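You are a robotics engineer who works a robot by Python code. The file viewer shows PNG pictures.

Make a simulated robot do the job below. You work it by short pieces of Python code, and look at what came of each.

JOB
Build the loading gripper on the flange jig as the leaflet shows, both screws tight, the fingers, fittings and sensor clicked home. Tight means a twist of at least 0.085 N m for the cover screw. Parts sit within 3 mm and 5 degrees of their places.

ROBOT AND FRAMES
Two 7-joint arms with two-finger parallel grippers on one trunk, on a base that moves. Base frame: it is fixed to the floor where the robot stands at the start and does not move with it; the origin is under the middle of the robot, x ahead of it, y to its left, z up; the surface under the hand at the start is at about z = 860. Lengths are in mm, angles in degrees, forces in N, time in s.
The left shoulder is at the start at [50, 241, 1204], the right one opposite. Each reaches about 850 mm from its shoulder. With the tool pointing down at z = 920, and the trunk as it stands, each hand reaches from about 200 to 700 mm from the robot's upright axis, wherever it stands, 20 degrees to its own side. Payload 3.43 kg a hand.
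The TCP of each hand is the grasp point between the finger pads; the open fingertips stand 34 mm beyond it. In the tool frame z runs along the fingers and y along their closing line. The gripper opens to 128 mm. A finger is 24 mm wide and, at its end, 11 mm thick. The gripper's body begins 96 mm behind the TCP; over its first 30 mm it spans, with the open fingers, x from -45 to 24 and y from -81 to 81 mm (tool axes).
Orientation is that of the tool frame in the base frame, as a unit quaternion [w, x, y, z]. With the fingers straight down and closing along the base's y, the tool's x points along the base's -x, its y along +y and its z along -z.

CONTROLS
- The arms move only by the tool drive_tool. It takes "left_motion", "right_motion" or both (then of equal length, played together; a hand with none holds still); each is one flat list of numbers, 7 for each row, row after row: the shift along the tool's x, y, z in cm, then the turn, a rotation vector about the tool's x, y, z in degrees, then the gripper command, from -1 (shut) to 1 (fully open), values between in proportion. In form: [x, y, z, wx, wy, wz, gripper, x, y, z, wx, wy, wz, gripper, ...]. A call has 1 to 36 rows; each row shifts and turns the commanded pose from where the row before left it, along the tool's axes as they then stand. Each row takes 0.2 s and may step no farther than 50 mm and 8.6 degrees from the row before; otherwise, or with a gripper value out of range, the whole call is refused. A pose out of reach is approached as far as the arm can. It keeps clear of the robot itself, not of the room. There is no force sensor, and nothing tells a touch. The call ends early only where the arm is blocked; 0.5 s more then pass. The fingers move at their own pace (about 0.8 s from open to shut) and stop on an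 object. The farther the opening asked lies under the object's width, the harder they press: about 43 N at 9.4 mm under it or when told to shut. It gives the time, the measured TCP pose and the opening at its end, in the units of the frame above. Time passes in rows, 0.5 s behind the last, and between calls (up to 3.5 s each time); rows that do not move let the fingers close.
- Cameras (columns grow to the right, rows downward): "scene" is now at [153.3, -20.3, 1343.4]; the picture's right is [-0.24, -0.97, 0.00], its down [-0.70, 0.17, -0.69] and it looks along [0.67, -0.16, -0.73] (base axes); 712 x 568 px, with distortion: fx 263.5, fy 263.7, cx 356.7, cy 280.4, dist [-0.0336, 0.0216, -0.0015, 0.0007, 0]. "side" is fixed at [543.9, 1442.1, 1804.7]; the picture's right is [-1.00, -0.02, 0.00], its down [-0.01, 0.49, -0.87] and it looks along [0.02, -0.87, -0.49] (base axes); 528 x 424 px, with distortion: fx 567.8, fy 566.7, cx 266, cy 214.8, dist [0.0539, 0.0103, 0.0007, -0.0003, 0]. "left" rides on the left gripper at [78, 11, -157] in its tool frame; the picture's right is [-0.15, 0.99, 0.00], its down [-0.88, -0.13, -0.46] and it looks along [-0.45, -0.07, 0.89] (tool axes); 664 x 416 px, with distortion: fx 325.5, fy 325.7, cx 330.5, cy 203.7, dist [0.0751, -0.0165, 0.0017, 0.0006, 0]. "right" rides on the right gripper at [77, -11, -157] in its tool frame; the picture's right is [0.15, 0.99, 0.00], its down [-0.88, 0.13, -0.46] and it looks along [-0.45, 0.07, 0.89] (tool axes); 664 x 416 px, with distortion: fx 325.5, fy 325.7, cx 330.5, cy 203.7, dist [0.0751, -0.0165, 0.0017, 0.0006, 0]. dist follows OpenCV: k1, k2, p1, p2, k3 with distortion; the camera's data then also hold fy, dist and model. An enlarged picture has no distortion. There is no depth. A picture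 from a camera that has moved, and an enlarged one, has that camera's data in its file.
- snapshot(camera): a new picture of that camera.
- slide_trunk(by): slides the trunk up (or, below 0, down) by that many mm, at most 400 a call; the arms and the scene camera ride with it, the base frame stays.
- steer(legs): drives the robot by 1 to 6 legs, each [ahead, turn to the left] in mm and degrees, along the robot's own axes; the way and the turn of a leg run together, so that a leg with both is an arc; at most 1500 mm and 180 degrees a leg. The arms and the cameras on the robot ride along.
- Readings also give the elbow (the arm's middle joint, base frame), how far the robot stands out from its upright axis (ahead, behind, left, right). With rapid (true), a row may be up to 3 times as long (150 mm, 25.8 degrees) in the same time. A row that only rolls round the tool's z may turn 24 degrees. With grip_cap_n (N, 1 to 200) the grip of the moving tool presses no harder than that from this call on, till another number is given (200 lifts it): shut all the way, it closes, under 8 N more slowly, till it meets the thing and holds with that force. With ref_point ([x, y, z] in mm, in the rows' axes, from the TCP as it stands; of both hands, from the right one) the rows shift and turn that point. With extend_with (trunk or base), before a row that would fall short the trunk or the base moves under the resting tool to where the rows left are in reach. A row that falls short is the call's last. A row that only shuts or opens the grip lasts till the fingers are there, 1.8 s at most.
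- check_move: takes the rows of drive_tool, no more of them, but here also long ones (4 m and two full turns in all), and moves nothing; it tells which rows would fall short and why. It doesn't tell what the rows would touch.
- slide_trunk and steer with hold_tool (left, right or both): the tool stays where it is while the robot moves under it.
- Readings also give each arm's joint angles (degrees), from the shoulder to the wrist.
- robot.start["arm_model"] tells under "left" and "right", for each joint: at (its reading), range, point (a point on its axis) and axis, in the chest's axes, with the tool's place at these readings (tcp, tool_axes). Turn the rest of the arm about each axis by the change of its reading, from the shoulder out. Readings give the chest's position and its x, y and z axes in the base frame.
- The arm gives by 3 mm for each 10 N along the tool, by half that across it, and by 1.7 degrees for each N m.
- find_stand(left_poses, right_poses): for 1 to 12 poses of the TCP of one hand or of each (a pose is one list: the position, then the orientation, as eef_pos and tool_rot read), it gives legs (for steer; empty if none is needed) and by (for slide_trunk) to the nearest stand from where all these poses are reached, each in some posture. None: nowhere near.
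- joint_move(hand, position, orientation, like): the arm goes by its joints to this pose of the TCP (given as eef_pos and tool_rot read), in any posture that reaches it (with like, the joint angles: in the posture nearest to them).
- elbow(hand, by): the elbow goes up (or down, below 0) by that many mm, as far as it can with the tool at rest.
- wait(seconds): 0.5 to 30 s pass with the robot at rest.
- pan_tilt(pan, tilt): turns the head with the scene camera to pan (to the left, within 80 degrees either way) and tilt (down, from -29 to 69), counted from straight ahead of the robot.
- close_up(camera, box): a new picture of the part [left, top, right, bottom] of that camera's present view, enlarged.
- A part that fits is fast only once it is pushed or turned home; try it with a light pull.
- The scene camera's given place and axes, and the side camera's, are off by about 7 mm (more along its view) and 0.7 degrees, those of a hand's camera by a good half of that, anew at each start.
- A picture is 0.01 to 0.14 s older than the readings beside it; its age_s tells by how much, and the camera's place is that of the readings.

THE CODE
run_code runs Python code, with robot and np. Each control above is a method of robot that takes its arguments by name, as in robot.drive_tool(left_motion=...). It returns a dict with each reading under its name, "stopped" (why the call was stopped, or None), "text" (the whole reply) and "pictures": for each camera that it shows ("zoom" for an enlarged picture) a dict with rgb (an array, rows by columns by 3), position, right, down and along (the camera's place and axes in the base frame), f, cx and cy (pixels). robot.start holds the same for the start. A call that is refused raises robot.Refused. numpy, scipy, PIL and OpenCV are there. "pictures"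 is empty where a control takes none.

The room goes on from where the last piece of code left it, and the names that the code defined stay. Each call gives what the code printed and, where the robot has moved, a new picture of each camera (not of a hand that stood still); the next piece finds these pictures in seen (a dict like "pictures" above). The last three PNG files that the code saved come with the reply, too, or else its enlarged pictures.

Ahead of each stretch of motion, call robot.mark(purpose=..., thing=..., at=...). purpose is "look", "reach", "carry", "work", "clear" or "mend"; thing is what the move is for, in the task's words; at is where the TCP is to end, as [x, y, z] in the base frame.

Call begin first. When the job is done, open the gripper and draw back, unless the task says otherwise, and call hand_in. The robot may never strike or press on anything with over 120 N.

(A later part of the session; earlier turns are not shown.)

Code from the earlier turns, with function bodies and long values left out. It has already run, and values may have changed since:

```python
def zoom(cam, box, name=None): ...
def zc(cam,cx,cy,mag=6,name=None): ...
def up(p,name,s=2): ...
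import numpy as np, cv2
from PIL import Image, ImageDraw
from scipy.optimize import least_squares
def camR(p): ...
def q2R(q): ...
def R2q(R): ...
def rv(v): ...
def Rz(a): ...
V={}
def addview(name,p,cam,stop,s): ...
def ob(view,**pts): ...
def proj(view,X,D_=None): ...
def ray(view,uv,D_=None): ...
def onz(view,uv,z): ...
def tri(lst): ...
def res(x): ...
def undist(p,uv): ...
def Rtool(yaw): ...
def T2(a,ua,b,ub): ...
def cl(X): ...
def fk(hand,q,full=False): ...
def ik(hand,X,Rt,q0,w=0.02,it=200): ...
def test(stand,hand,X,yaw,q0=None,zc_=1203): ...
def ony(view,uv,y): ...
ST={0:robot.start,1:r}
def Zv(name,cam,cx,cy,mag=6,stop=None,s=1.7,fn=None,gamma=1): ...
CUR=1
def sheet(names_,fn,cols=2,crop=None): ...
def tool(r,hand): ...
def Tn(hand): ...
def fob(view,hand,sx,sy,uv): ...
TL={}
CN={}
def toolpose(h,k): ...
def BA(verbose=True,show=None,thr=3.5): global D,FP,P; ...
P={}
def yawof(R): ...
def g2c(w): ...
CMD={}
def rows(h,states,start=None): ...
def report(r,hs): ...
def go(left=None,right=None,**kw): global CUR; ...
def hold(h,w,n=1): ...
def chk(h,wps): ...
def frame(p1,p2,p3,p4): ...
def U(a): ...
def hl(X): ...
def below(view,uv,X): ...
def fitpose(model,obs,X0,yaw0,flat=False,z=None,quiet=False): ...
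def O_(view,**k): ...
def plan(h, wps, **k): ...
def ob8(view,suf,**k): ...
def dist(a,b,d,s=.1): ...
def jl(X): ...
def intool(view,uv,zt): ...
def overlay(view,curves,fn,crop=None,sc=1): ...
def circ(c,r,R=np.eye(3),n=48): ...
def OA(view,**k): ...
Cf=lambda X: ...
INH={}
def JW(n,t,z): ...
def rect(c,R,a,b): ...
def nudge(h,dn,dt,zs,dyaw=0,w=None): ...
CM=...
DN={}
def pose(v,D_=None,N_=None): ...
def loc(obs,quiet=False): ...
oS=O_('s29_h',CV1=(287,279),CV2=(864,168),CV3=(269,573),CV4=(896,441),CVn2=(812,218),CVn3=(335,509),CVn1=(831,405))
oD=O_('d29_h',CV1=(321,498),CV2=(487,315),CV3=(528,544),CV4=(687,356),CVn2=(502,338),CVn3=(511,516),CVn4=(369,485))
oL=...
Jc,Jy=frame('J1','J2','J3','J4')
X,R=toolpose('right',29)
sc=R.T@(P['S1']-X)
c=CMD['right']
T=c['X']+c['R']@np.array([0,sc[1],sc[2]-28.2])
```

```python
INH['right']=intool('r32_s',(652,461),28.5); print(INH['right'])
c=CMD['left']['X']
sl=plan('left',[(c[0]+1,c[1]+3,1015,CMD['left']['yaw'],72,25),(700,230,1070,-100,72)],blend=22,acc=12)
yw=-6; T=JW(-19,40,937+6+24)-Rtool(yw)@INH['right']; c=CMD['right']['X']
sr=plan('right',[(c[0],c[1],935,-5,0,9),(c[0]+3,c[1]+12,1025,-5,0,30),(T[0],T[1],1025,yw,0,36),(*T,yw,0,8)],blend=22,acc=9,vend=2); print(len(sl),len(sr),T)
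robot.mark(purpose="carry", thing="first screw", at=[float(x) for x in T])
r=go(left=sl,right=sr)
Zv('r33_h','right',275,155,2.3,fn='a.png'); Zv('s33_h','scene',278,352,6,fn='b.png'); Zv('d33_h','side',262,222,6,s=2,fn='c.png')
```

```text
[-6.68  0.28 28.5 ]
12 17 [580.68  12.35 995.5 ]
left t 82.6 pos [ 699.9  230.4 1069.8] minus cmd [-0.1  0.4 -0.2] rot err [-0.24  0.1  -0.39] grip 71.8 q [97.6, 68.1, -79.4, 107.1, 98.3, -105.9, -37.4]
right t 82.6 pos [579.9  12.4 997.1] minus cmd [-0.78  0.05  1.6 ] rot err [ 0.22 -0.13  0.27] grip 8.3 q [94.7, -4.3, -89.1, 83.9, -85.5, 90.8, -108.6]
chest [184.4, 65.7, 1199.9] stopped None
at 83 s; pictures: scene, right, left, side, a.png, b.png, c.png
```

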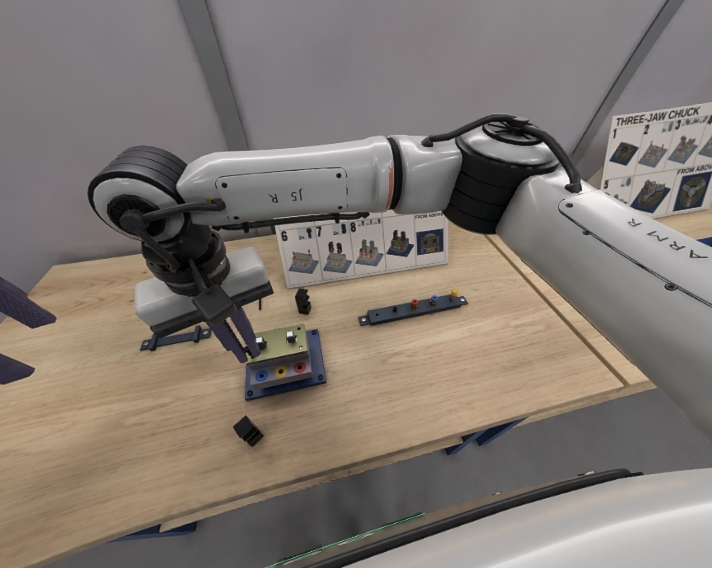

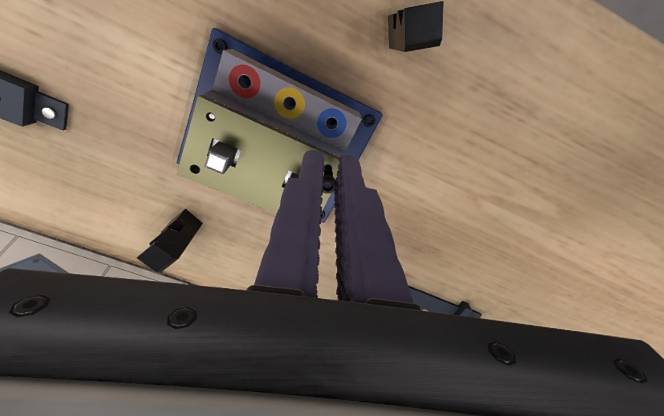

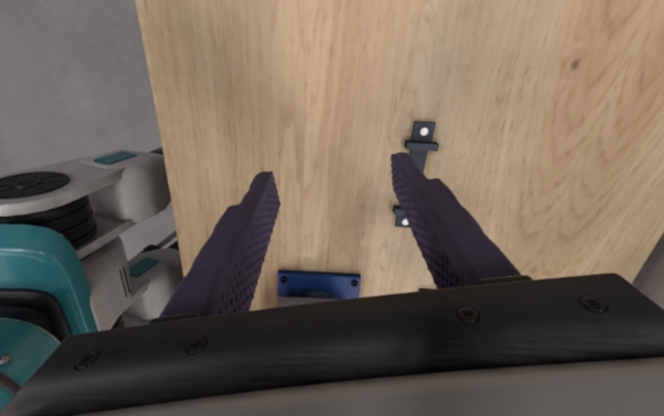

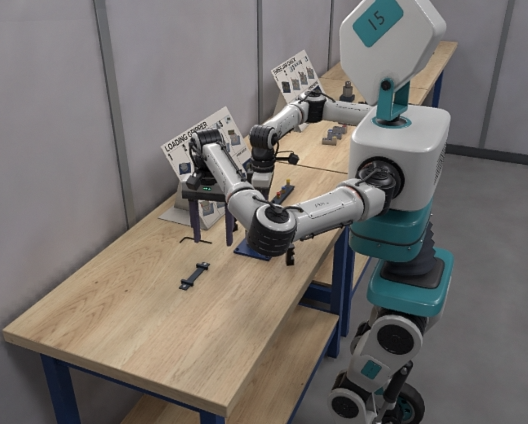

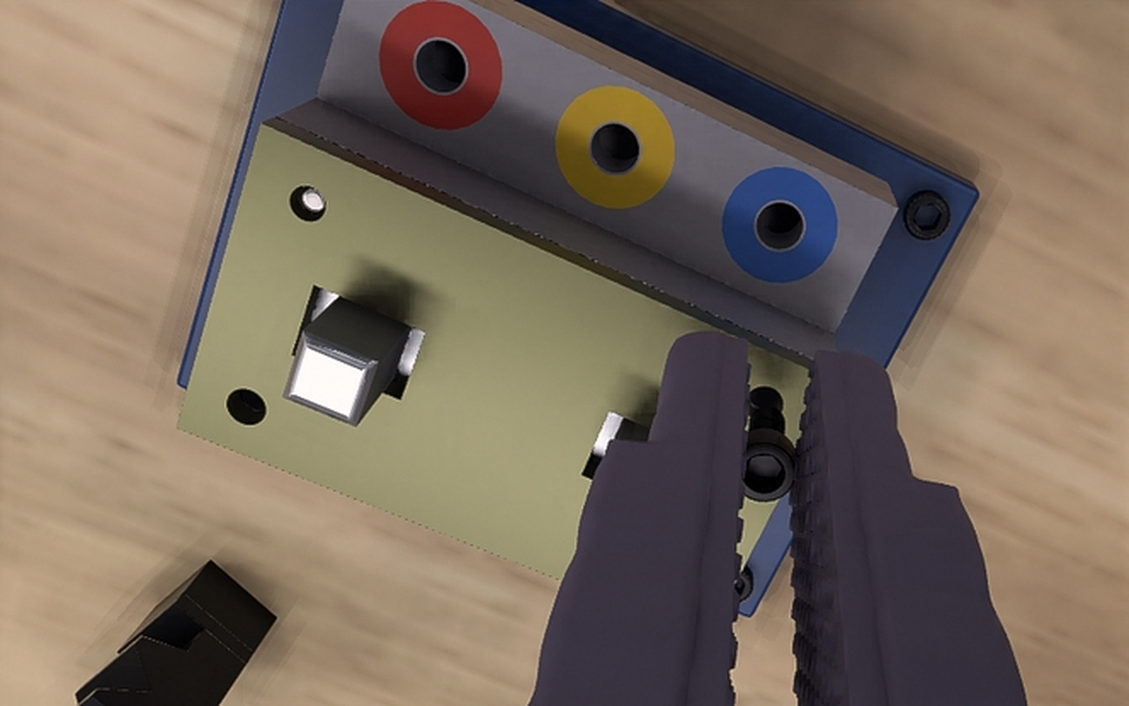

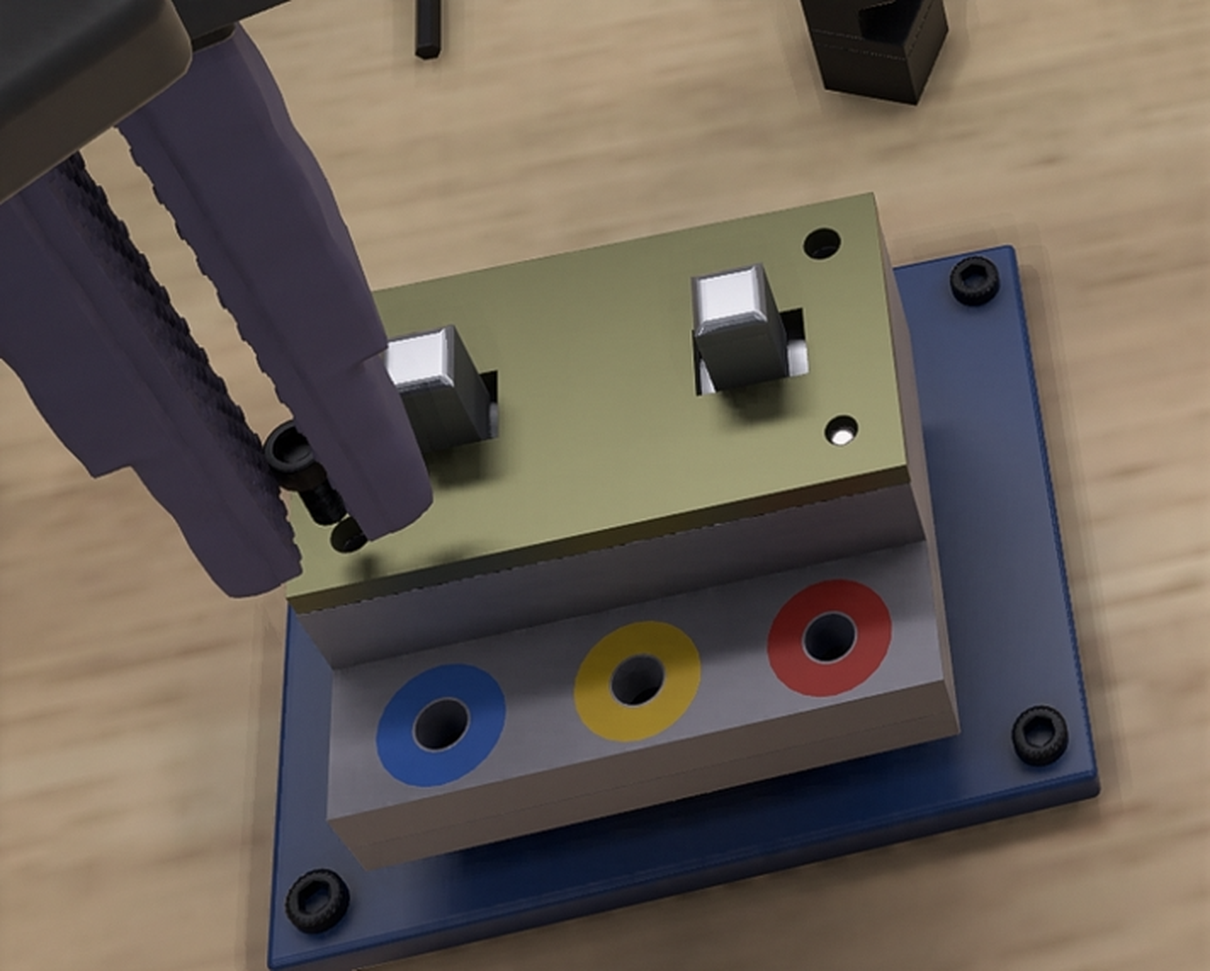

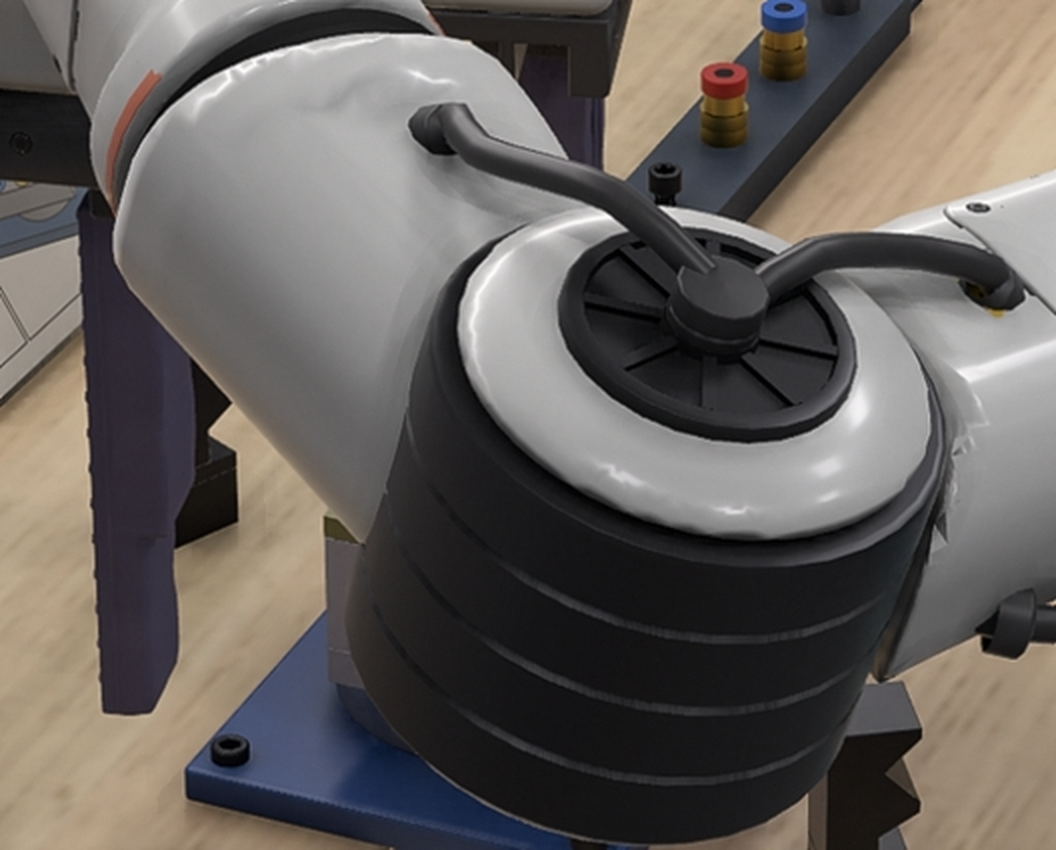

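```python
for k,(n,t) in dict(K1=(28,50),K2=(28,-50),K3=(-28,50),K4=(-28,-50),Kn4=(19,40),Kn2=(19,-40),Kn3=(-19,40),Kn1=(-19,-40)).items(): P[k]=JW(n,t,936.9)
loc(OA('r33_h',PR=(441,66),PY=(615,147),PBl=(779,225),LG2=(898,208),K4=(262,124),K2=(177,428),Kn1=(308,203),Kn2=(246,406)))
loc(OA('s33_h',PR=(829,637),PY=(637,680),PBl=(441,724),LG1=(943,679),LG2=(328,821),K4=(906,465),K2=(873,193),K3=(286,599),Kn1=(842,431),Kn2=(822,243)))
Zv('r33_z','right',328,176,6,gamma=.5)
V['s33_h']['im']=Image.fromarray(((np.array(V['s33_h']['im'])/255.)**.55*255).astype('u1'))
X,R=toolpose('right',33); S=X+R@INH['right']; print(jl(S),np.degrees(R[:,2]),X-CMD['right']['X'])
def screw(S,ax,L=22): return [circ(S,4.6),circ(S+ax*6,4.7),circ(S+ax*L,2.5),circ(P['Kn3'],3.3)]
overlay('r33_z',screw(S,R[:,2]),'a.png',(430,150,700,550),2.4); overlay('s33_h',screw(S,R[:,2]),'b.png',(240,400,420,580),5.5)
```

```text
loc right 33 [ 0.25 -0.14 -2.15  0.   -0.03 -0.03] res [-1.1 -0.1 -1.   1.4  0.8  1.  -1.2 -0.5  0.  -2.  -0.2 -0.4  1.1  0.2  1.5  0.4]
loc scene 33 [-0.44  0.36  0.92 -0.    0.03  0.07] res [ 1.2 -0.   1.4 -0.7  0.2 -0.2  1.1 -0.2  0.5 -2.2 -0.5  1.1  0.1 -0.1 -2.2 -0.2 -1.5  0.6 -0.3  2.1]
[-19.43  39.87 966.47] [  0.16   0.23 -57.3 ] [-0.53 -0.09 -0.55]
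at 83 s; pictures: a.png, b.png
```

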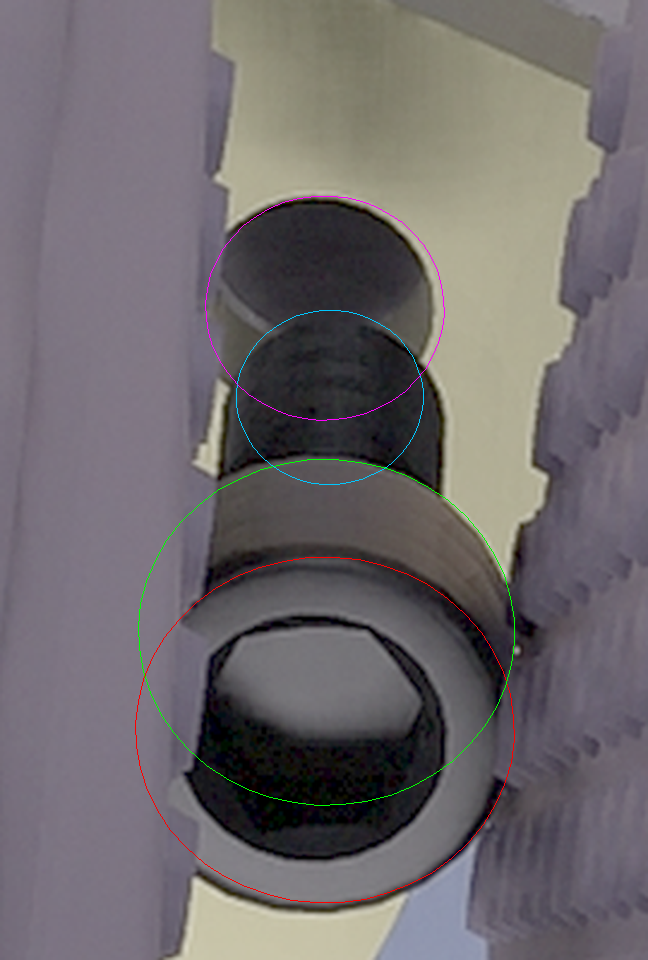

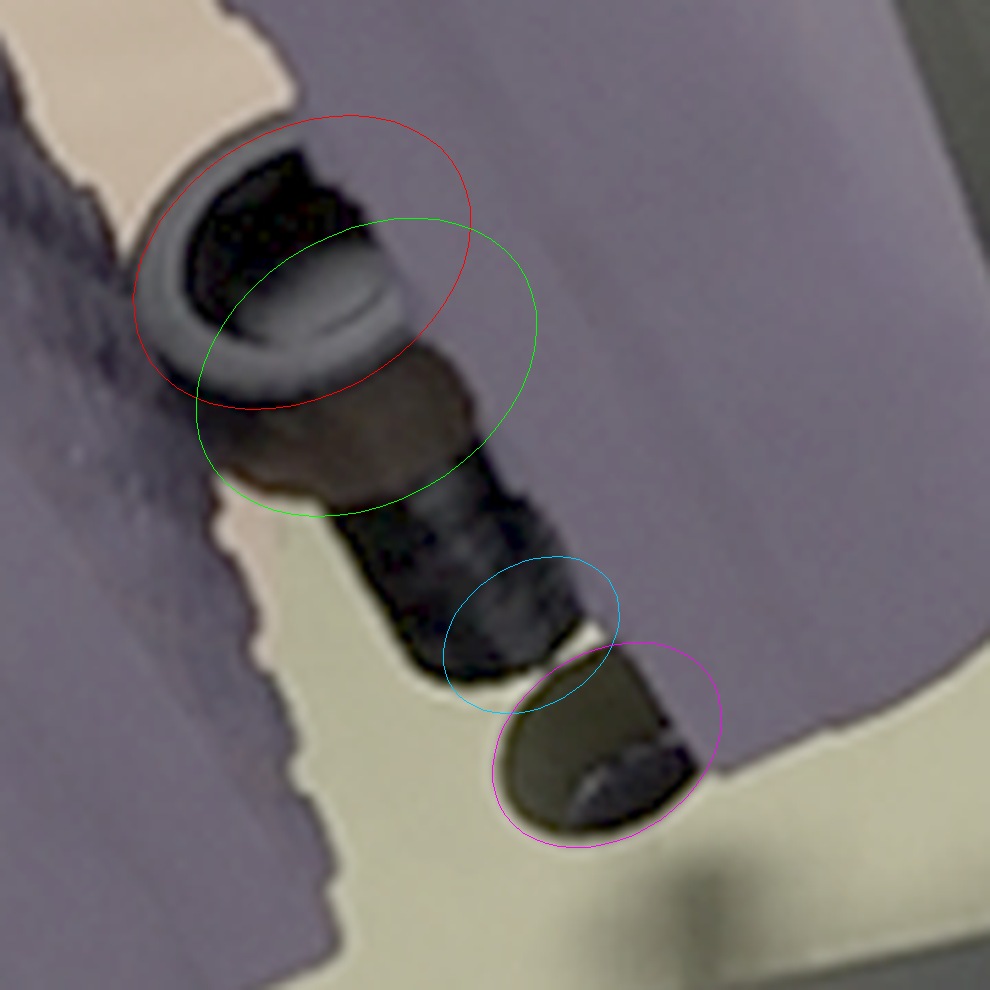

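```python
r=go(right=nudge('right',.35,.05,[-1,-3,-5.3,-7.4,-9,-10.4,-11.8,-13.2,-14.6,-15.8,-16.6,-17]))
Zv('r34_h','right',275,135,2.0,fn='a.png',gamma=.8); Zv('s34_h','scene',278,352,6,fn='b.png',gamma=.7)
```

```text
right t 85.1 pos [581.2  13.2 979.4] minus cmd [0.17 0.94 0.9 ] rot err [ 0.22 -0.13  0.27] grip 8.3 q [93.1, -4.5, -90.6, 83.8, -86.8, 89.3, -108.6]
chest [184.4, 65.8, 1199.9] stopped None
at 85 s; pictures: scene, right, side, a.png, b.png
```

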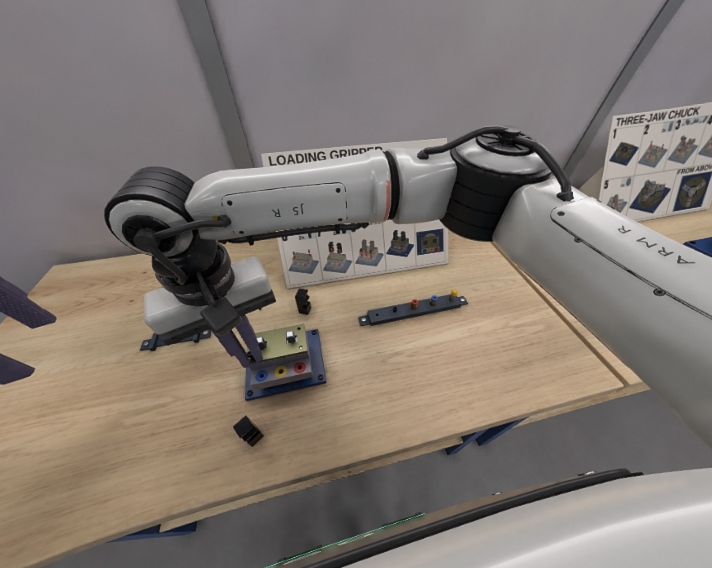

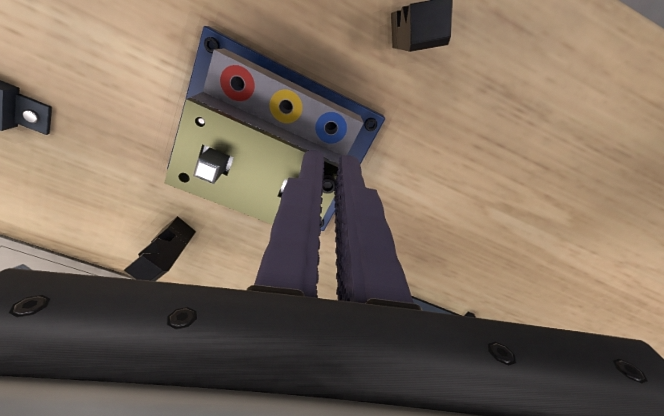

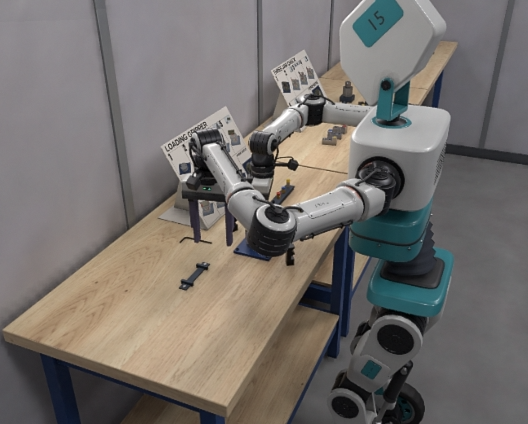

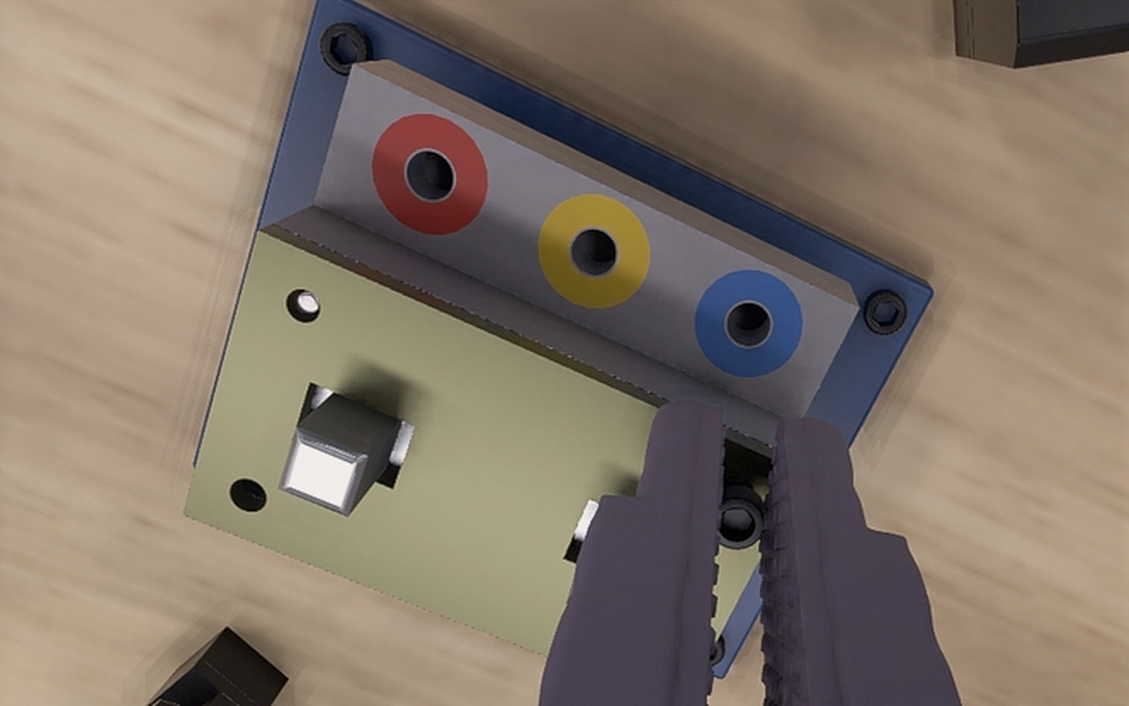

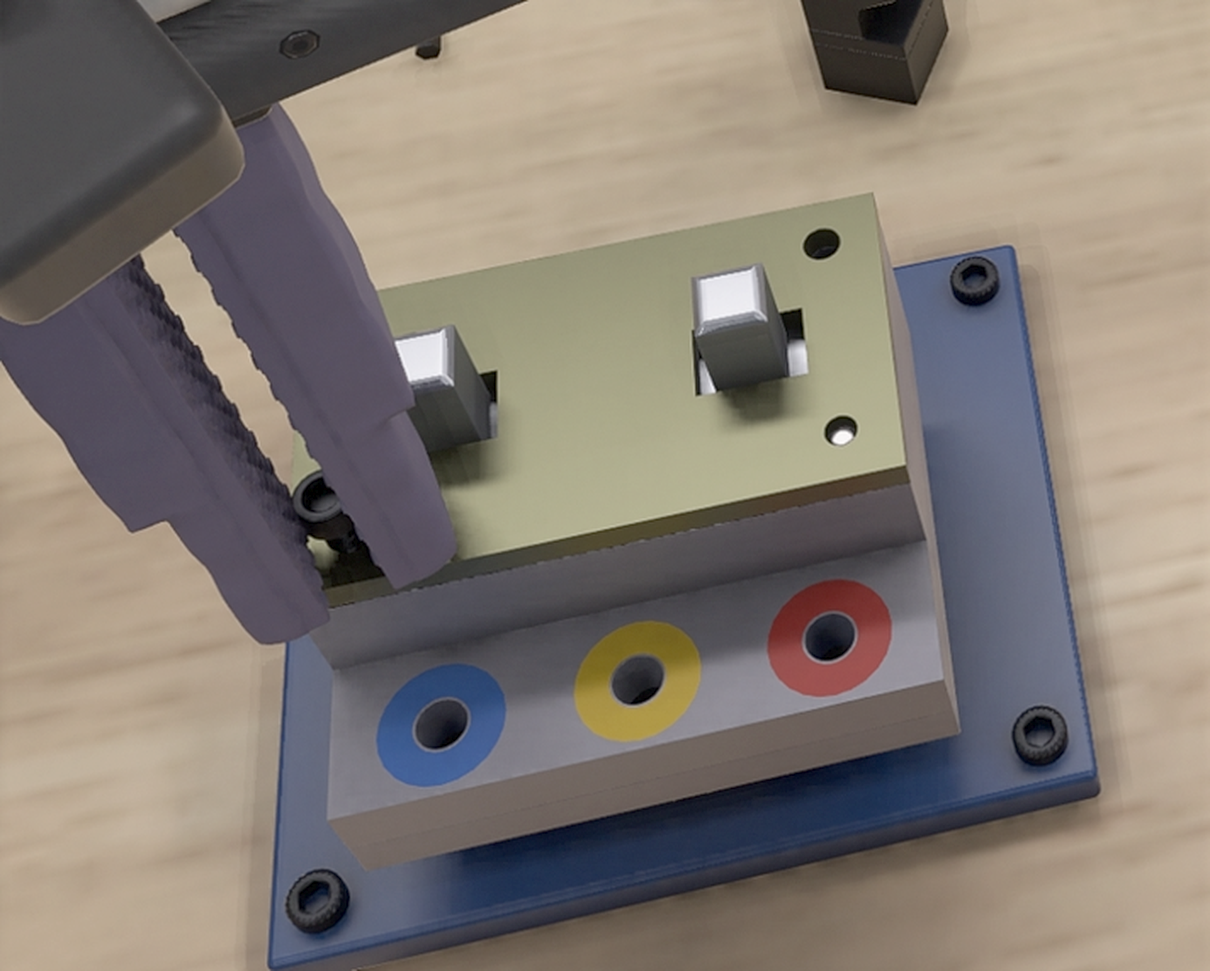

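```python
from scipy.ndimage import map_coordinates, gaussian_filter
def model_pts():
    pts=[];nrm=[];kind=[]
    for k,t in (('R',-32.05),('Y',0),('B',32)):
        for a in np.linspace(0,360,40,endpoint=False):
            pts.append(JW(-42.07,t,911.1)+10.5*U(a)); nrm.append(U(a)); kind.append(k)
    for t in np.linspace(-47,47,24):
        for s in (1,-1): pts.append(JW(28*s,t,936.9)); nrm.append(s*U(Jy)); kind.append('C' if s>0 else 'c')
    for n in np.linspace(-25,25,12):
        for s in (1,-1): pts.append(JW(n,50*s,936.9)); nrm.append(s*U(Jy+90)); kind.append('c')
    for (n,t,rr) in ((19,40,2.85),(-19,-40,2.85),(19,-40,3.25)):
        for a in np.linspace(0,360,14,endpoint=False): pts.append(JW(n,t,936.9)+rr*U(a)); nrm.append(-U(a)); kind.append('H')
    return np.array(pts),np.array(nrm),np.array(kind)
MP,MN,MK=model_pts(); MK[MK=='C']='c'
def autoloc(view,quiet=False,use=None,fn=None):
    v=V[view]; c=v['cam']; k=v['stop']; s=v['s']; I=gaussian_filter(v['p']['rgb'].astype(float),(.7,.7,0)); Rr,G,B=I.transpose(2,0,1); S=Rr+G+B+20
    F={'R':(Rr-G)/200,'B':(B-Rr)/200,'Y':(Rr+G-2*B)/400,'c':S/700,'H':S/500}; green=(G-.5*Rr-.5*B)/S
    def put(x):
        if c=='scene': CN[k]=x
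        else: TL[(c,k)]=x
    x=(CN.get(k,np.zeros(6)) if c=='scene' else TL.get((c,k),np.zeros(6))).copy(); put(x)
    C,_=pose(v); ppm=v['p']['f']/np.linalg.norm(C-JW(0,0,925))
    ok0=np.ones(len(MP),bool) if use is None else np.isin(MK,list(use))
    # a cover edge is a clean outline only where its side face is turned away
    ok0&=~((MK=='c')&(np.einsum('ij,ij->i',C-MP,MN)>0))
    for rng,kinds in ((3.2,'RYBH'),(1.2,'RYBHc'),(.7,'RYBHc')):
        u=(proj(view,MP)+.5)/s-.5; n=(proj(view,MP+MN*.5)+.5)/s-.5-u
        tg=(proj(view,MP+np.cross(MN,[0,0,1])*.5)+.5)/s-.5-u; nn=np.stack([tg[:,1],-tg[:,0]],1); nn/=np.linalg.norm(nn,axis=1)[:,None]; n=nn*np.sign((nn*n).sum(1))[:,None]
        ds=np.arange(-rng*ppm-1,rng*ppm+1.01,.25); idx=[];tgt=[]
        for i in np.where(ok0&np.isin(MK,list(kinds)))[0]:
            q=u[i]+ds[:,None]*n[i]
            if q.min()<2 or q[:,0].max()>S.shape[1]-3 or q[:,1].max()>S.shape[0]-3: continue
            pf=map_coordinates(F[MK[i]],q.T[::-1],order=1); g=-(pf[6:]-pf[:-6])
            if MK[i]=='c': g=abs(g)
            j=g.argmax()
            if j in(0,len(g)-1) or g[j]<(.05 if MK[i] in 'RYB' else .025): continue
            w=np.clip(g-.7*g[j],0,None); w[abs(np.arange(len(g))-j)>6]=0; d=(w*ds[3:-3]).sum()/w.sum(); e=u[i]+d*n[i]
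            if MK[i] in 'cH' and map_coordinates(green,(e-n[i]*ppm*.9)[::-1,None],order=1)[0]<.025: continue
            if MK[i] in 'RYB':
                o=e+n[i]*ppm*.6
                if abs(map_coordinates(F[MK[i]],o[::-1,None],order=1)[0])>.11: continue
            idx.append(i); tgt.append(e)
        idx=np.array(idx); tgt=np.array(tgt)
        def f(x):
            put(x); return np.concatenate([(((proj(view,MP[idx])+.5)/s-.5-tgt)*n[idx]).sum(1)/ppm/.12,x/np.array([1,1,1,.1,.1,.1])*.7])
        r_=least_squares(f,x,loss='cauchy',f_scale=rng*1.5); x=r_.x; put(x)
    e=r_.fun[:-6]*.12
    if not quiet: print('auto',view,x,'n',{str(q):int(((MK[idx]==q)&(abs(e)<.3)).sum()) for q in 'RYBcH'},'med',np.median(abs(e)).round(2))
    if fn:
        im=v['im'].copy(); d=ImageDraw.Draw(im)
        for p_,q in zip(proj(view,MP[idx]),e): d.ellipse([p_[0]-1.5,p_[1]-1.5,p_[0]+1.5,p_[1]+1.5],fill=(0,255,0) if abs(q)<.3 else (255,0,0))
        im.save(fn)
autoloc('r33_h'); autoloc('s33_h'); autoloc('r34_h',fn='a.png'); autoloc('s34_h')
for k in (33,34):
    X,R=toolpose('right',k); print(k,jl(X+R@INH['right']),X)
print('head by scene', jl(below('s34_h',(322,496),P['Kn3'])), jl(below('s33_h',(293,446),JW(-19.4,39.9,0))))
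Zv('r34_z','right',328,176,6,gamma=.5,fn='b.png')
```

```text
auto r33_h [ 0.32 -0.02 -2.22  0.03  0.    0.01] n {'R': 29, 'Y': 40, 'B': 40, 'c': 27, 'H': 28} med 0.09
auto s33_h [ 0.51  0.73  1.69 -0.02 -0.09  0.16] n {'R': 40, 'Y': 40, 'B': 40, 'c': 22, 'H': 26} med 0.07
auto r34_h [-0.06 -0.33 -0.95  0.12  0.11 -0.05] n {'R': 40, 'Y': 40, 'B': 40, 'c': 21, 'H': 28} med 0.09
auto s34_h [ 0.25  0.26  1.46 -0.07 -0.04  0.15] n {'R': 40, 'Y': 40, 'B': 40, 'c': 22, 'H': 26} med 0.07
33 [-19.44  40.02 966.4 ] [580.22  12.38 994.88]
34 [-18.84  40.84 949.95] [581.14  12.87 978.45]
head by scene [-19.2   40.39 950.41] [-19.42  39.94 966.56]
at 85 s; pictures: a.png, b.png
```

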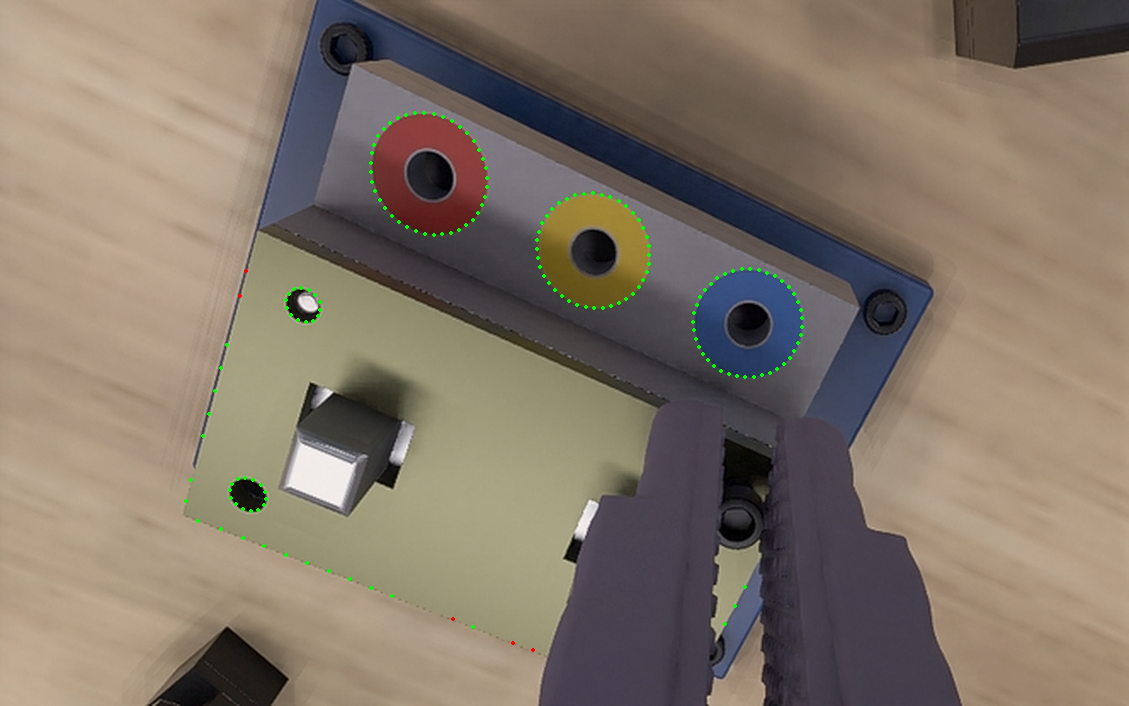

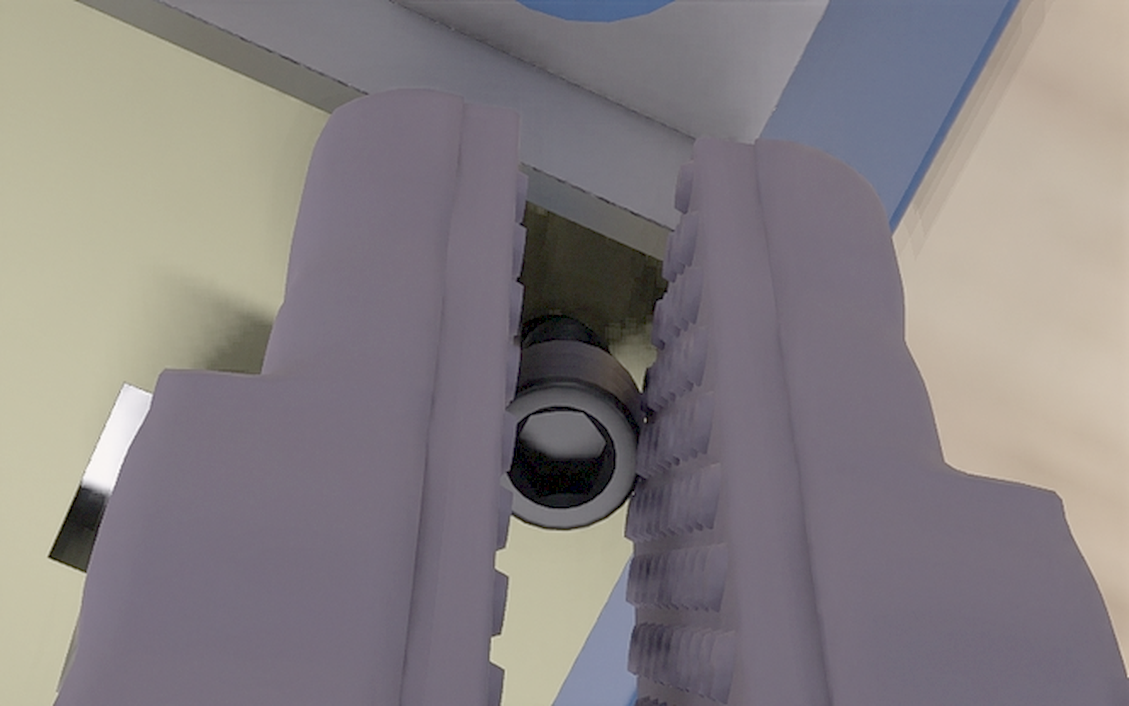

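```python
def look(cx=275,cy=135,mag=2.0,fn=None,quiet=False):
    n='r%d_h'%CUR; Zv(n,'right',cx,cy,mag,fn=fn,gamma=.8); autoloc(n,quiet=quiet); return toolpose('right',CUR)
r=go(right=nudge('right',-.1,-.4,[-1,-2,-2.7,-3.2]))
X,R=look(); print('head',jl(X+R@INH['right']),X-CMD['right']['X'])
Zv('r35_z','right',328,176,6,gamma=.5,fn='b.png')
```

```text
right t 86.3 pos [580.3  12.9 975.7] minus cmd [-0.48  0.97  0.4 ] rot err [ 0.22 -0.24  0.04] grip 8.3 q [92.8, -4.2, -91.0, 84.2, -87.3, 88.8, -108.1]
chest [184.7, 66.0, 1199.9] stopped None
auto r35_h [ 0.7  -0.39 -1.53  0.14  0.14 -0.24] n {'R': 40, 'Y': 40, 'B': 40, 'c': 30, 'H': 28} med 0.09
head [-18.79  40.42 945.68] [ 0.22  0.58 -1.13]
at 86 s; pictures: scene, right, side, b.png
```

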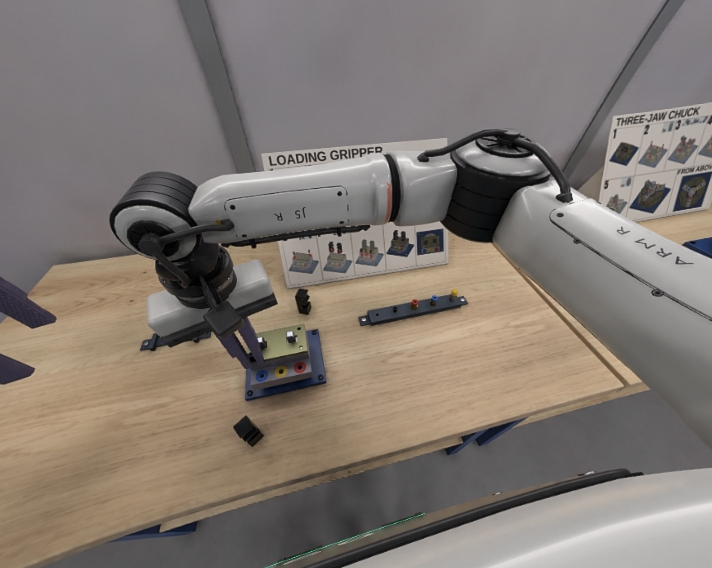

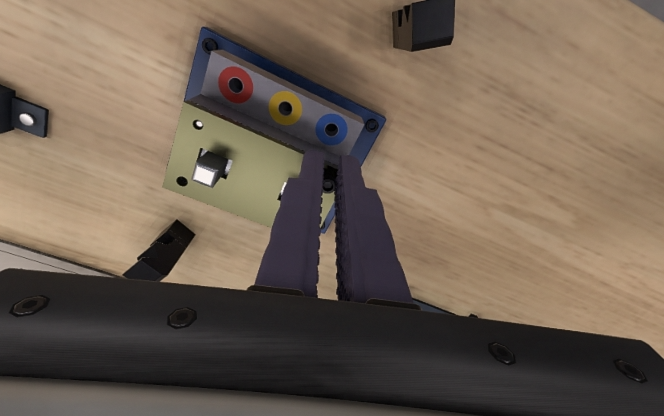

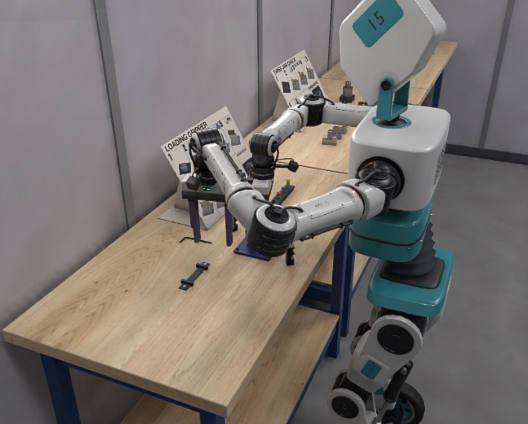

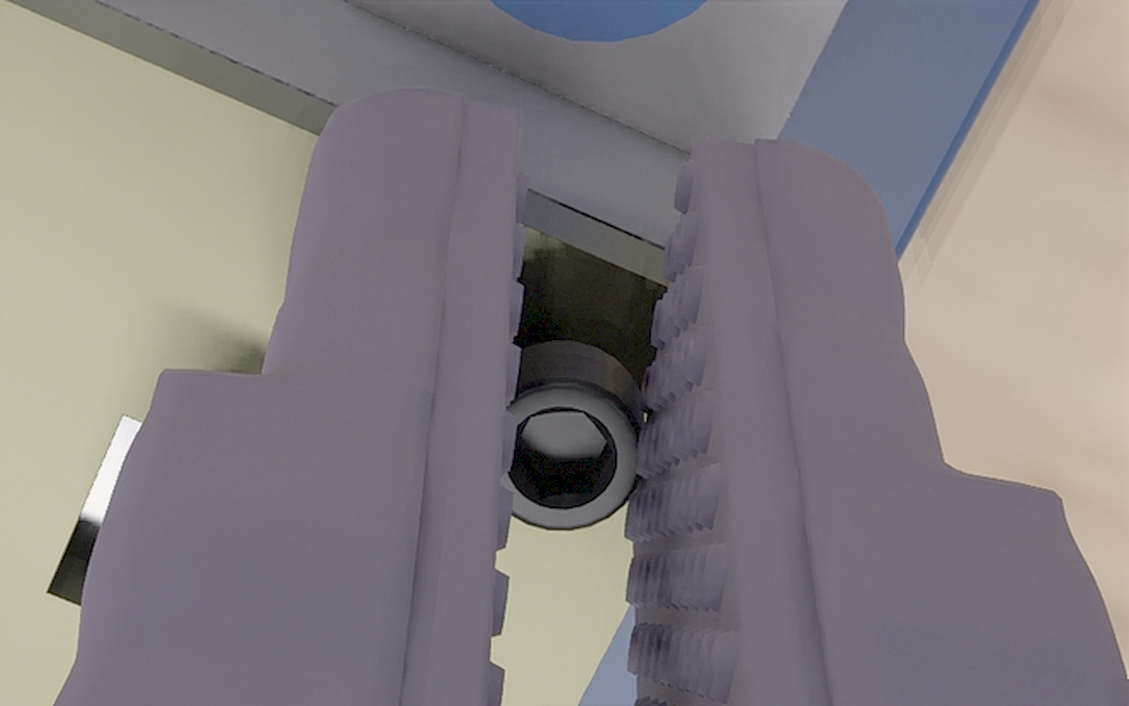

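```python
def twist(h,ref,rws,**kw):
    """rws: (dz down in mm, clockwise degrees, opening); about the point ref of the tool"""
    global CUR
    c=CMD[h]; ref=np.array(ref,float); out=[]; X=c['X'].copy(); R=c['R'].copy(); yaw=c['yaw']
    for dz,a,w in rws:
        p=X+R@ref+R@np.array([0,0,dz]); R=R@Rz(a); X=p-R@ref; yaw-=a
        out+=[0,0,dz/10,0,0,float(a),g2c(w)]
    r=robot.drive_tool(**{h+'_motion':[float(x) for x in out]},ref_point=[float(x) for x in ref],**kw)
    CMD[h]=dict(c,X=X,R=R,yaw=yaw,w=float(rws[-1][2])); CUR+=1; ST[CUR]=r
    if r['stopped']: print('STOPPED',r['text'])
    return r
PROF=np.array([8,15,20,22,20,15,8.]); PROF/=PROF.sum()
REF=np.array([-6.7,.1,28.5])
robot.mark(purpose="work", thing="first screw", at=[float(x) for x in CMD['right']['X']])
r=twist('right',REF,[(1,0,0),(.8,0,0)]+[(0,108*p,0) for p in PROF]); report(r,['right'])
X,R=look(330,215,1.9,fn='a.png'); print('head',jl(X+R@INH['right']),X-CMD['right']['X'])
Zv('r36_z','right',328,176,6,gamma=.5,fn='b.png'); Zv('s36_h','scene',278,352,6,fn='c.png',gamma=.7)
```

```text
Traceback (most recent call last):
  File "code72", line 16, in <module>
    r=twist('right',REF,[(1,0,0),(.8,0,0)]+[(0,108*p,0) for p in PROF]); report(r,['right'])
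  File "code72", line 9, in twist
    r=robot.drive_tool(**{h+'_motion':[float(x) for x in out]},ref_point=[float(x) for x in ref],**kw)
Refused: row 5 steps farther than a row can; nothing moved
at 86 s; pictures: scene, side
```

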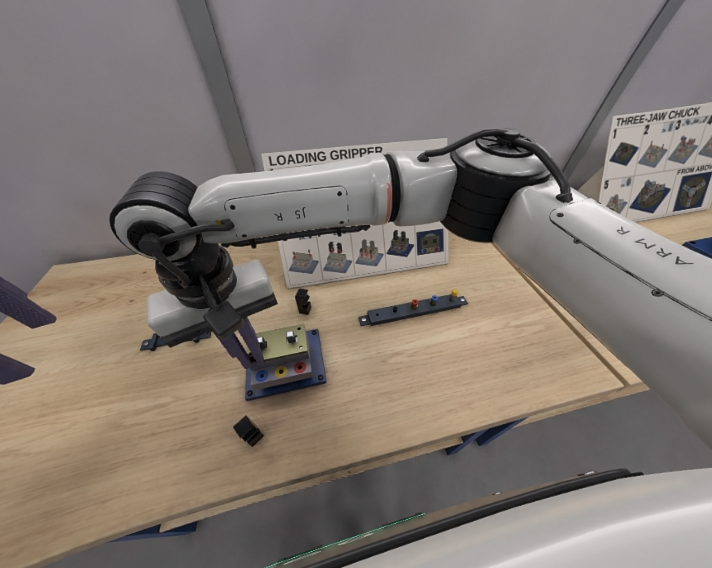

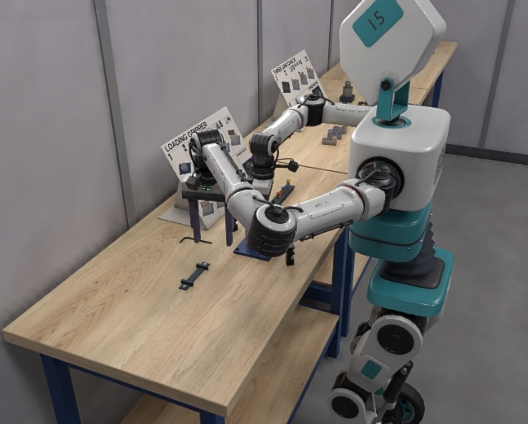

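```python
PROF=np.array([8,14,15,15,15,15,15,11.]); PROF/=PROF.sum()
r=twist('right',REF,[(1,0,0),(.8,0,0)]+[(0,108*p,0) for p in PROF]); report(r,['right'])
X,R=look(330,215,1.9,fn='a.png'); print('head',jl(X+R@INH['right']),X-CMD['right']['X'])
Zv('r36_z','right',328,176,6,gamma=.5,fn='b.png'); Zv('s36_h','scene',278,352,6,fn='c.png',gamma=.7)
```

```text
right t 88.7 pos [589.6  18.  975.7] minus cmd [-0.49  0.51  2.2 ] rot err [ 0.16 -0.03  0.01] grip 8.2 q [95.3, -6.2, -94.1, 80.6, -83.9, 86.0, -2.1]
chest [186.3, 66.6, 1201.9] stopped None
auto r36_h [ 0.14 -0.38 -1.82  0.06 -0.09 -0.02] n {'R': 0, 'Y': 5, 'B': 20, 'c': 8, 'H': 14} med 0.03
head [-18.85  39.6  945.35] [-0.34  0.13  0.38]
at 89 s; pictures: scene, right, side, a.png, b.png, c.png
```

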